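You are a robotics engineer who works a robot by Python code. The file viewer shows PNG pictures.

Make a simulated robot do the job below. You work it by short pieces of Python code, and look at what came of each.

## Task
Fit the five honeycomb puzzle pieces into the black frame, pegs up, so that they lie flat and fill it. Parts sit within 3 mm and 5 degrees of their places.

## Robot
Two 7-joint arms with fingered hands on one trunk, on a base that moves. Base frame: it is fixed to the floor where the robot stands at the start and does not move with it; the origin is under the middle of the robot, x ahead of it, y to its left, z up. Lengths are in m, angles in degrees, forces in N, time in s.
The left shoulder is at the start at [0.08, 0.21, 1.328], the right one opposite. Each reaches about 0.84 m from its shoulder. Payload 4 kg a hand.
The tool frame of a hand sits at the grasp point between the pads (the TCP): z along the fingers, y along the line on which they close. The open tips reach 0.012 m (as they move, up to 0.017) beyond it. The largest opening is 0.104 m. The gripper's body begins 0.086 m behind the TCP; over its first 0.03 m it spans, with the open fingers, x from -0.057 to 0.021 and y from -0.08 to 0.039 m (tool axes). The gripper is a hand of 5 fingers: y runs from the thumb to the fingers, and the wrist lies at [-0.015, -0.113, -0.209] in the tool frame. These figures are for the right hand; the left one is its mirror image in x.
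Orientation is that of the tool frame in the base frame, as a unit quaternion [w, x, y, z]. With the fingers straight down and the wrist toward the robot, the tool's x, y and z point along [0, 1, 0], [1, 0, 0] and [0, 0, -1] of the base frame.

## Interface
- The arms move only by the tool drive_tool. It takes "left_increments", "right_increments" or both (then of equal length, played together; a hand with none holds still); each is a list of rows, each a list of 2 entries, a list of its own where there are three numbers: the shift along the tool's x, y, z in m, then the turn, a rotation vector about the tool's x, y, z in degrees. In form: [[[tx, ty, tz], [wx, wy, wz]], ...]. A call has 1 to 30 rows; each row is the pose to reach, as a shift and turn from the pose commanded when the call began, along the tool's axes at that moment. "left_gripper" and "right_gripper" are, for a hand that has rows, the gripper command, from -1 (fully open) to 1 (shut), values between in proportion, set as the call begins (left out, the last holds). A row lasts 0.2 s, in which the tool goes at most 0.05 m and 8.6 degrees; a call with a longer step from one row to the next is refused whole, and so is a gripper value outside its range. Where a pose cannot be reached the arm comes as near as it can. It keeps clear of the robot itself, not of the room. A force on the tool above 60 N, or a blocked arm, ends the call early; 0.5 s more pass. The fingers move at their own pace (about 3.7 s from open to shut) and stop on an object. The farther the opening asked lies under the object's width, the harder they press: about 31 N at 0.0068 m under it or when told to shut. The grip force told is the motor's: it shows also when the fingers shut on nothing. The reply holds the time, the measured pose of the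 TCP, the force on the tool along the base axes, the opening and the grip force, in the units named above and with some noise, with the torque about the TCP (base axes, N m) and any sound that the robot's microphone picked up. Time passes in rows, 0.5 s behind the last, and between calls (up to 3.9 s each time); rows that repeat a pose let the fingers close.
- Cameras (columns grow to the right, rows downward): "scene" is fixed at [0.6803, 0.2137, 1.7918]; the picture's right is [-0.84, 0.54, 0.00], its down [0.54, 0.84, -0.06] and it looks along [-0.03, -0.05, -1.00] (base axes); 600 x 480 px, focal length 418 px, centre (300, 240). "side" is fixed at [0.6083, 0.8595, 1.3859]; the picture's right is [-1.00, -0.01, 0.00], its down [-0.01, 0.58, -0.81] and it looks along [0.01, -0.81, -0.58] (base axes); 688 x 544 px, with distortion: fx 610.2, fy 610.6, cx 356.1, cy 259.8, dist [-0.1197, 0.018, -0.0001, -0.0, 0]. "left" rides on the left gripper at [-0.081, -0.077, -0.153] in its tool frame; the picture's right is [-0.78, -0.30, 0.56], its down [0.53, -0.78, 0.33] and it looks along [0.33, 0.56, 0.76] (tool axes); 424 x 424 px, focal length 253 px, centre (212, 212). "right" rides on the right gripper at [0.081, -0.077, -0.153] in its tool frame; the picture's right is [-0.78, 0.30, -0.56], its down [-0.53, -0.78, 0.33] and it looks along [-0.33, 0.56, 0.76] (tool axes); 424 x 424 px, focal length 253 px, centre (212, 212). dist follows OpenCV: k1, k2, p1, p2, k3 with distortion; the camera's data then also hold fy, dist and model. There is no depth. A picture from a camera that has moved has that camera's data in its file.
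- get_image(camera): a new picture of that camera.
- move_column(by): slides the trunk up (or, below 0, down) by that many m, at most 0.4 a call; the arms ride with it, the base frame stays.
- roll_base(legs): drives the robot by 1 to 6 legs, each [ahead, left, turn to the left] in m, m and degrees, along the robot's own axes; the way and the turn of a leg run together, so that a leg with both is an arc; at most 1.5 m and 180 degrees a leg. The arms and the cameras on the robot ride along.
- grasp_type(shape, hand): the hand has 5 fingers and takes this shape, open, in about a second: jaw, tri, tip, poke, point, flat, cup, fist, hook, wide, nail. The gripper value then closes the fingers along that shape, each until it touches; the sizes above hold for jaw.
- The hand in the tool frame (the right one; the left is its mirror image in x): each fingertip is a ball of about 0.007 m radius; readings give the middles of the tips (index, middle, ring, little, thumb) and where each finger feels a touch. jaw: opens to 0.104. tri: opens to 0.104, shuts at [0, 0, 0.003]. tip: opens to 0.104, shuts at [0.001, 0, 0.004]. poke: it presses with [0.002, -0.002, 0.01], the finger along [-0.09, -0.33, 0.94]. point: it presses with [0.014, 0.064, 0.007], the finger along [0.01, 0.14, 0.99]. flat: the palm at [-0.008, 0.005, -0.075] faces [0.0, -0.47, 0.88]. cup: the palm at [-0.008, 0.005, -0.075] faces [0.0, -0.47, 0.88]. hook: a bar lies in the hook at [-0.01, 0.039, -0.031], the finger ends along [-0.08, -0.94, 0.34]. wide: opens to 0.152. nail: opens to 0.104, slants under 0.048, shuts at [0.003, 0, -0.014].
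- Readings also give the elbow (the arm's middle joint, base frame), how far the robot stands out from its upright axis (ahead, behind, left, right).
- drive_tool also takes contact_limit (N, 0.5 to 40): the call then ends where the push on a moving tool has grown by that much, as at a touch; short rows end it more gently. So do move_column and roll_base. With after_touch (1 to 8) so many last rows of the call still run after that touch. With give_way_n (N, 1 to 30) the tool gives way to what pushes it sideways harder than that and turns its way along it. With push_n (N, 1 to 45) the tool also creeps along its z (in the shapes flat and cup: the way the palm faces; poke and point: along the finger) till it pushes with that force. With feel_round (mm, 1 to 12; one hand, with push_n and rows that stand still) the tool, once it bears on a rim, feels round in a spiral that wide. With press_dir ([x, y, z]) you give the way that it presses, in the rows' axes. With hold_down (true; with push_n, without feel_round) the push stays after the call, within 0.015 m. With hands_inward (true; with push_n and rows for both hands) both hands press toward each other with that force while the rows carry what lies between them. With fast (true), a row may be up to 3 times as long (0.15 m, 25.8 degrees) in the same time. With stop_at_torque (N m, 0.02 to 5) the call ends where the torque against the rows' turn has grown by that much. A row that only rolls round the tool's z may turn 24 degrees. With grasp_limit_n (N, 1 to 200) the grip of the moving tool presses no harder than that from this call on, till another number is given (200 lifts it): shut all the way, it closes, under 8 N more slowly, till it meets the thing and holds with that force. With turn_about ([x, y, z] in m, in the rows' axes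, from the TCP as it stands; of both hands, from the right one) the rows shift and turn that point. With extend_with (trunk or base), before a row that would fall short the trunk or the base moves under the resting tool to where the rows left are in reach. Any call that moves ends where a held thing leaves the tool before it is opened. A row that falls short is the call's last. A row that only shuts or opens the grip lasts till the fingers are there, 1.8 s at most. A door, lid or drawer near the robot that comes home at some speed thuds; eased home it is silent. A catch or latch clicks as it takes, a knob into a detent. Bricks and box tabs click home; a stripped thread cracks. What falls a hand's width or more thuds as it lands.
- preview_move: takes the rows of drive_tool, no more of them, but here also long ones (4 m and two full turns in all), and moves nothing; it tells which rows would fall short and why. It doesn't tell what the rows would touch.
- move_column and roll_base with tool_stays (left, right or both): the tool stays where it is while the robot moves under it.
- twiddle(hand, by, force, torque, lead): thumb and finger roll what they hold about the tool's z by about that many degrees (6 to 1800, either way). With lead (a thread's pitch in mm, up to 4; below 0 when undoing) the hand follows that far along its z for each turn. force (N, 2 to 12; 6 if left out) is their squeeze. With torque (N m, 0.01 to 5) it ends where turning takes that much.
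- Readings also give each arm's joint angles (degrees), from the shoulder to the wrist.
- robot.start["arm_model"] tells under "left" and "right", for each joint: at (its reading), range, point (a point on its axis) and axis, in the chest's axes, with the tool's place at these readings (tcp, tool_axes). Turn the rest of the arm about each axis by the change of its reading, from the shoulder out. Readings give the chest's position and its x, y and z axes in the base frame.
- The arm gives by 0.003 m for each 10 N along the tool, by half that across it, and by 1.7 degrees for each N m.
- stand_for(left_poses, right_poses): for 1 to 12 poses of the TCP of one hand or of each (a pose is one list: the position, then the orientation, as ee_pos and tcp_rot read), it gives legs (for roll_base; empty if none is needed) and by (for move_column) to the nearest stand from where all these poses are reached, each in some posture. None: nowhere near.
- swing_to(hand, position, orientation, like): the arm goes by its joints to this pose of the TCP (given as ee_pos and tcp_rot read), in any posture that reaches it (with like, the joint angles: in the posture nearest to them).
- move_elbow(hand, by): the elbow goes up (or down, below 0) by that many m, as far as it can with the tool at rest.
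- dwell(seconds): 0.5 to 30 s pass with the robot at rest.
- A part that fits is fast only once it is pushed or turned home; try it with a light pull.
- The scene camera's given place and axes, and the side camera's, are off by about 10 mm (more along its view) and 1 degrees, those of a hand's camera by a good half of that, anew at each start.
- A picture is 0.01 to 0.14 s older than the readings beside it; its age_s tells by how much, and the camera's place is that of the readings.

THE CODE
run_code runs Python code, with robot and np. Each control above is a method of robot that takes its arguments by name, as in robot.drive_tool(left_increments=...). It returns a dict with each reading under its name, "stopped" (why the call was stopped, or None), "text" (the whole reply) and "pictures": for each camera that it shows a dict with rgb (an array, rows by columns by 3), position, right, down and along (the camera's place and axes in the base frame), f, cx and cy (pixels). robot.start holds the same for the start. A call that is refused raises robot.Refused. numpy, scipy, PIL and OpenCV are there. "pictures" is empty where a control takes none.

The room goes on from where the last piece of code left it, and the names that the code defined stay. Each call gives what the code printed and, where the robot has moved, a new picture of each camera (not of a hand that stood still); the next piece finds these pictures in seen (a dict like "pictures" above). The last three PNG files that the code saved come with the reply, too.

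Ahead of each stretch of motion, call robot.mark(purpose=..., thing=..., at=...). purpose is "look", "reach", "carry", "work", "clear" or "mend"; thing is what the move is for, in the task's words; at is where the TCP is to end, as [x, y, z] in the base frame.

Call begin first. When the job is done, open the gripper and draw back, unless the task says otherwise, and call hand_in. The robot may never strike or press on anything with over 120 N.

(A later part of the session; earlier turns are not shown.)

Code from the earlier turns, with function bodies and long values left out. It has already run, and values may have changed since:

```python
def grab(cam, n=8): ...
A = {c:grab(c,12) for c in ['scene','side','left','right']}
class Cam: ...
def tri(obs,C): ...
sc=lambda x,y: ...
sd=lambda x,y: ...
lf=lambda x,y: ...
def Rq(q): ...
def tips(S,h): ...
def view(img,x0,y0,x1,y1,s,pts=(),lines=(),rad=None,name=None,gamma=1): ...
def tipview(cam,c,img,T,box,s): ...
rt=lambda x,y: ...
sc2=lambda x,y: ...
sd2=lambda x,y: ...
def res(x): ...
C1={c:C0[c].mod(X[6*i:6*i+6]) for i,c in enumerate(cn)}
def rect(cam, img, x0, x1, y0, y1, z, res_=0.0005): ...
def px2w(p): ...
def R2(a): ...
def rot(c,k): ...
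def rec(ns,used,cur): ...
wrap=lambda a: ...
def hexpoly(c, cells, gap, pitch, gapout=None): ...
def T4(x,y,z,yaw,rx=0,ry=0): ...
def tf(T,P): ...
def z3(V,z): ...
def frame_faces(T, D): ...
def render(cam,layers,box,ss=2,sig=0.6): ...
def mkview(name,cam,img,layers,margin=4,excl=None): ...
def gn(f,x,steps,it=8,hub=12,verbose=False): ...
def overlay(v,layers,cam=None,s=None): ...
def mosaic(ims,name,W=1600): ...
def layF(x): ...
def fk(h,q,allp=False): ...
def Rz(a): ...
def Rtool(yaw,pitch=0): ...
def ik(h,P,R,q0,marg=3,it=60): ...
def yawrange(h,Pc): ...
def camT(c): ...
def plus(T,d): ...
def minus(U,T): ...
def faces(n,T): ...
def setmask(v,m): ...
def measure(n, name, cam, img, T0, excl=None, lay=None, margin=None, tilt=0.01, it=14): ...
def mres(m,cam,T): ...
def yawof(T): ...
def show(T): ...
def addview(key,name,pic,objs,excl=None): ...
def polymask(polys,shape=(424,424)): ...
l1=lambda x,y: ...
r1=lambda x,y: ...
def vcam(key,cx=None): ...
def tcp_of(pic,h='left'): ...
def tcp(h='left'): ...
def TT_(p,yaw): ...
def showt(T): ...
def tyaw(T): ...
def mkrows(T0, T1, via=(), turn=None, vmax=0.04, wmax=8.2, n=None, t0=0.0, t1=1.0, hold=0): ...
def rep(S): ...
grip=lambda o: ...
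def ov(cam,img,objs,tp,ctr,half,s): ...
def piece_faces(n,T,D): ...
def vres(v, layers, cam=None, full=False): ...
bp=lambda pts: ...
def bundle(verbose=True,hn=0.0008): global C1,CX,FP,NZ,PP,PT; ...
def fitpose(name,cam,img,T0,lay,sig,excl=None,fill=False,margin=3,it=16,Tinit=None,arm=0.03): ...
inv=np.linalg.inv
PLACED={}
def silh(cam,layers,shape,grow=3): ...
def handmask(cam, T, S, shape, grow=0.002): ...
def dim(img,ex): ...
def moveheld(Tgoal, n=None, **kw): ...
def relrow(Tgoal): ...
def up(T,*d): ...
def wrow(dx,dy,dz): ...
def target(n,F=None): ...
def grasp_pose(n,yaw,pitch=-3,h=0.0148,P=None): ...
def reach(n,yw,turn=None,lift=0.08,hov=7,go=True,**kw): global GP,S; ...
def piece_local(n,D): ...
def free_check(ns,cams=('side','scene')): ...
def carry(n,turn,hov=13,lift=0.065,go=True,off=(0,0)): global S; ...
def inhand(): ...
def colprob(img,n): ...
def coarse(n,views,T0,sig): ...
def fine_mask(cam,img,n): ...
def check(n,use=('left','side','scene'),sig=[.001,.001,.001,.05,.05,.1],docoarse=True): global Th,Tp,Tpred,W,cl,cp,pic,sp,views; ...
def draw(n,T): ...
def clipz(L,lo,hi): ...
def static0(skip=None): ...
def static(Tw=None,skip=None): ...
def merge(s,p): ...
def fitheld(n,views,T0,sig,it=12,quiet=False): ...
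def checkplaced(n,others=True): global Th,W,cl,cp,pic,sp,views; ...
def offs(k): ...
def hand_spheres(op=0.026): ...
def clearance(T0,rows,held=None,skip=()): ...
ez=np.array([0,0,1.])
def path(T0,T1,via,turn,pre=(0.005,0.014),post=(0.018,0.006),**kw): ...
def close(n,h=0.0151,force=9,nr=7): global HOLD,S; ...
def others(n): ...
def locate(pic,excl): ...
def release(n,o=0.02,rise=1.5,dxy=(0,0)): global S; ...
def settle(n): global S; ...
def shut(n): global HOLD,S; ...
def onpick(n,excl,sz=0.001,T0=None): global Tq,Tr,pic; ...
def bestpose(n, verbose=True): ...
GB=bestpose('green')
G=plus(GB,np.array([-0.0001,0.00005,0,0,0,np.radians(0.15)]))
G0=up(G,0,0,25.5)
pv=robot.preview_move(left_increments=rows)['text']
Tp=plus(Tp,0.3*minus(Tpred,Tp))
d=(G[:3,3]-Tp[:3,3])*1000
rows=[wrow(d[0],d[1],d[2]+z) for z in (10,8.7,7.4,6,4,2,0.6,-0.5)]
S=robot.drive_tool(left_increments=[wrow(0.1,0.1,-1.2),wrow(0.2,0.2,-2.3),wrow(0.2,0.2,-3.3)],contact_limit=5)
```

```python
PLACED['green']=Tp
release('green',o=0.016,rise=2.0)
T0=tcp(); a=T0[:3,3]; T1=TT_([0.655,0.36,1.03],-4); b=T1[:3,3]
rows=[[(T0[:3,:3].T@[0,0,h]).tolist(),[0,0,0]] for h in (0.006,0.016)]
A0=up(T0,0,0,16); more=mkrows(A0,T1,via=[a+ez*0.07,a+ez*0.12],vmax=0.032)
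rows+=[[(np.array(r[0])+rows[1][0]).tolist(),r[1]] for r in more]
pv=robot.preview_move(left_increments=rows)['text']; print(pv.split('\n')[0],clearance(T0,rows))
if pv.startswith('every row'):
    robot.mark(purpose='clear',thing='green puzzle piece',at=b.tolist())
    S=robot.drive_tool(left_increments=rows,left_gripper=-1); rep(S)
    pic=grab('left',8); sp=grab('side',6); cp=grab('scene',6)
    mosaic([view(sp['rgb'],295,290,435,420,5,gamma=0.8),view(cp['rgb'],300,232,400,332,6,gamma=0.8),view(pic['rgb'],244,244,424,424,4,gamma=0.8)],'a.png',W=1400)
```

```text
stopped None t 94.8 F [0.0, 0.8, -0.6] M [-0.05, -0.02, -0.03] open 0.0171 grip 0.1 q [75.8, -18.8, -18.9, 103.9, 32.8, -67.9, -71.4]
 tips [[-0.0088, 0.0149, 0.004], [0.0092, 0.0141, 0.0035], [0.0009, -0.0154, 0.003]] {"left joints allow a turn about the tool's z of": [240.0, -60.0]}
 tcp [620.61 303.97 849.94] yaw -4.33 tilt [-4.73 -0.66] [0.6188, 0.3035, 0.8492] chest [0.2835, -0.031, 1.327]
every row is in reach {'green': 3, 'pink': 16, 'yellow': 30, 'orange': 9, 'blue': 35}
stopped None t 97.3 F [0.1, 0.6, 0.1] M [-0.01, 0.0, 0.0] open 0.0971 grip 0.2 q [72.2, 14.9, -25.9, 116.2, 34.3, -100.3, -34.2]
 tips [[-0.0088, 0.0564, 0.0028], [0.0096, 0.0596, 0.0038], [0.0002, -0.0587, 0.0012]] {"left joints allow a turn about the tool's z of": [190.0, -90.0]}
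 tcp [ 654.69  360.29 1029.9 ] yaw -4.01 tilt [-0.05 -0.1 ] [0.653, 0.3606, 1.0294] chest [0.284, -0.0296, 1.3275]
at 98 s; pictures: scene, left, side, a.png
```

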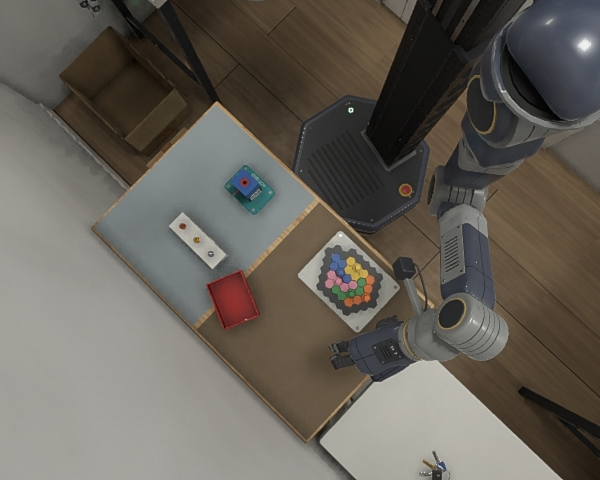

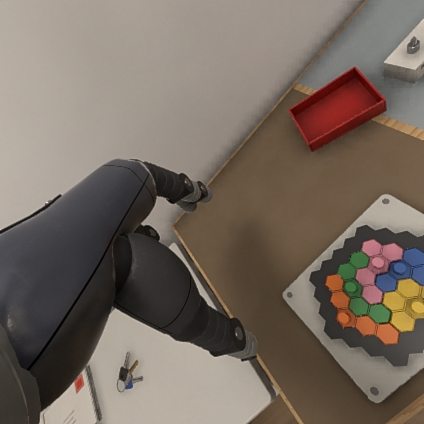

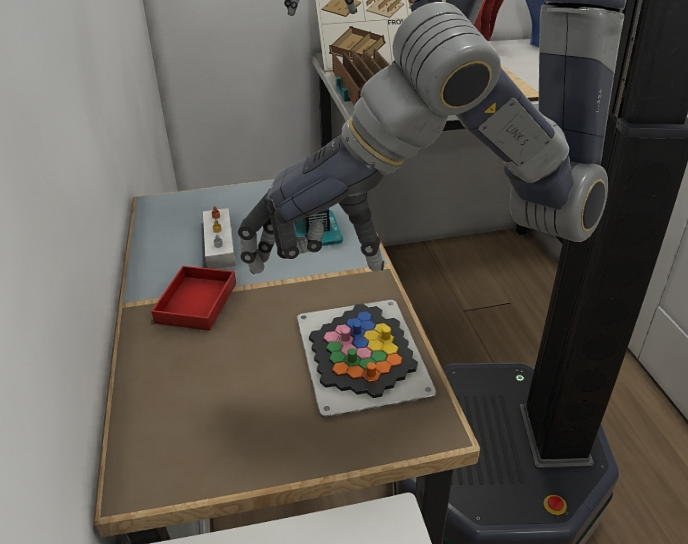

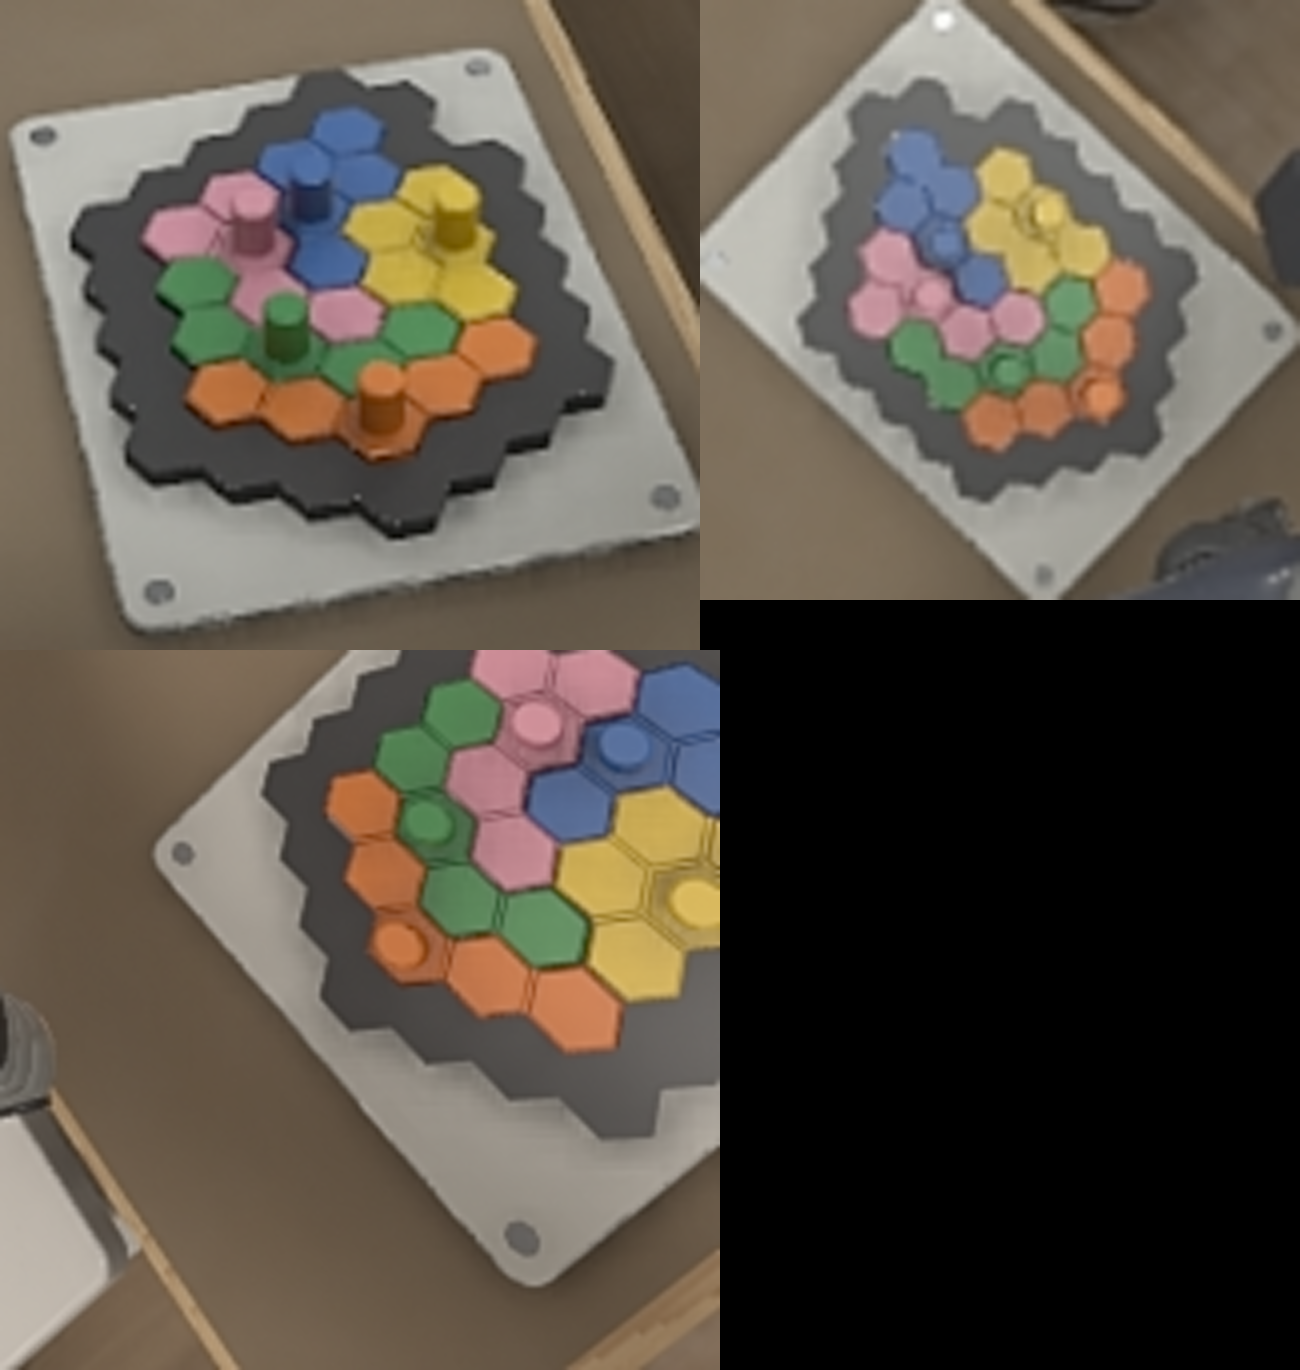

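```python
none=lambda p:np.zeros(p['rgb'].shape[:2],bool)
cl,W=locate(pic,none(pic))
vw=[('left',cl,pic['rgb'],none(pic)),('side',C1['side'],sp['rgb'],none(sp)),('scene',C1['scene'],cp['rgb'],none(cp))]
for k in list(PLACED): PLACED[k]=fitheld(k,vw,PLACED[k],[.002,.002,.002,.04,.04,.1],quiet=True); offs(k)
mosaic([view(A['scene']['rgb'],150,150,410,340,3),view(cp['rgb'],150,150,410,340,3)],'a.png')
```

```text
hand corr [-0.79 -0.5  -1.66] [ 0.01 -0.19  0.02] sd [0.02 0.02 0.11] 5.1
   yellow off mm [0.02 0.16 0.61] yaw 0.04 tilt [-0.86 -0.18]
   orange off mm [ 0.48 -0.46 -0.03] yaw -0.76 tilt [0.05 0.03]
   blue off mm [-0.63  0.2   0.39] yaw 0.27 tilt [-0.4   0.25]
   pink off mm [-0.3  -0.25  0.56] yaw -0.31 tilt [0.45 0.39]
   green off mm [ 0.1  -0.19  0.14] yaw -0.71 tilt [0.18 0.6 ]
at 98 s; pictures: a.png
```

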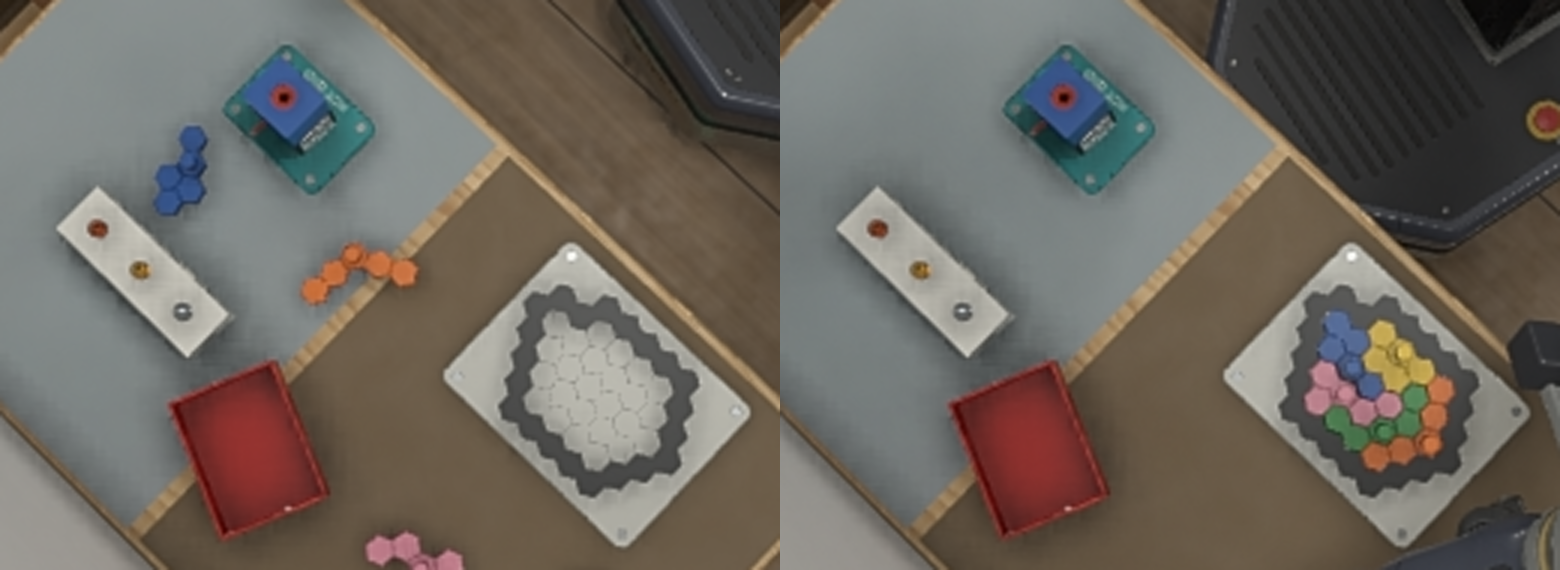

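Request:
hand_in()

```text
Handed in.
```

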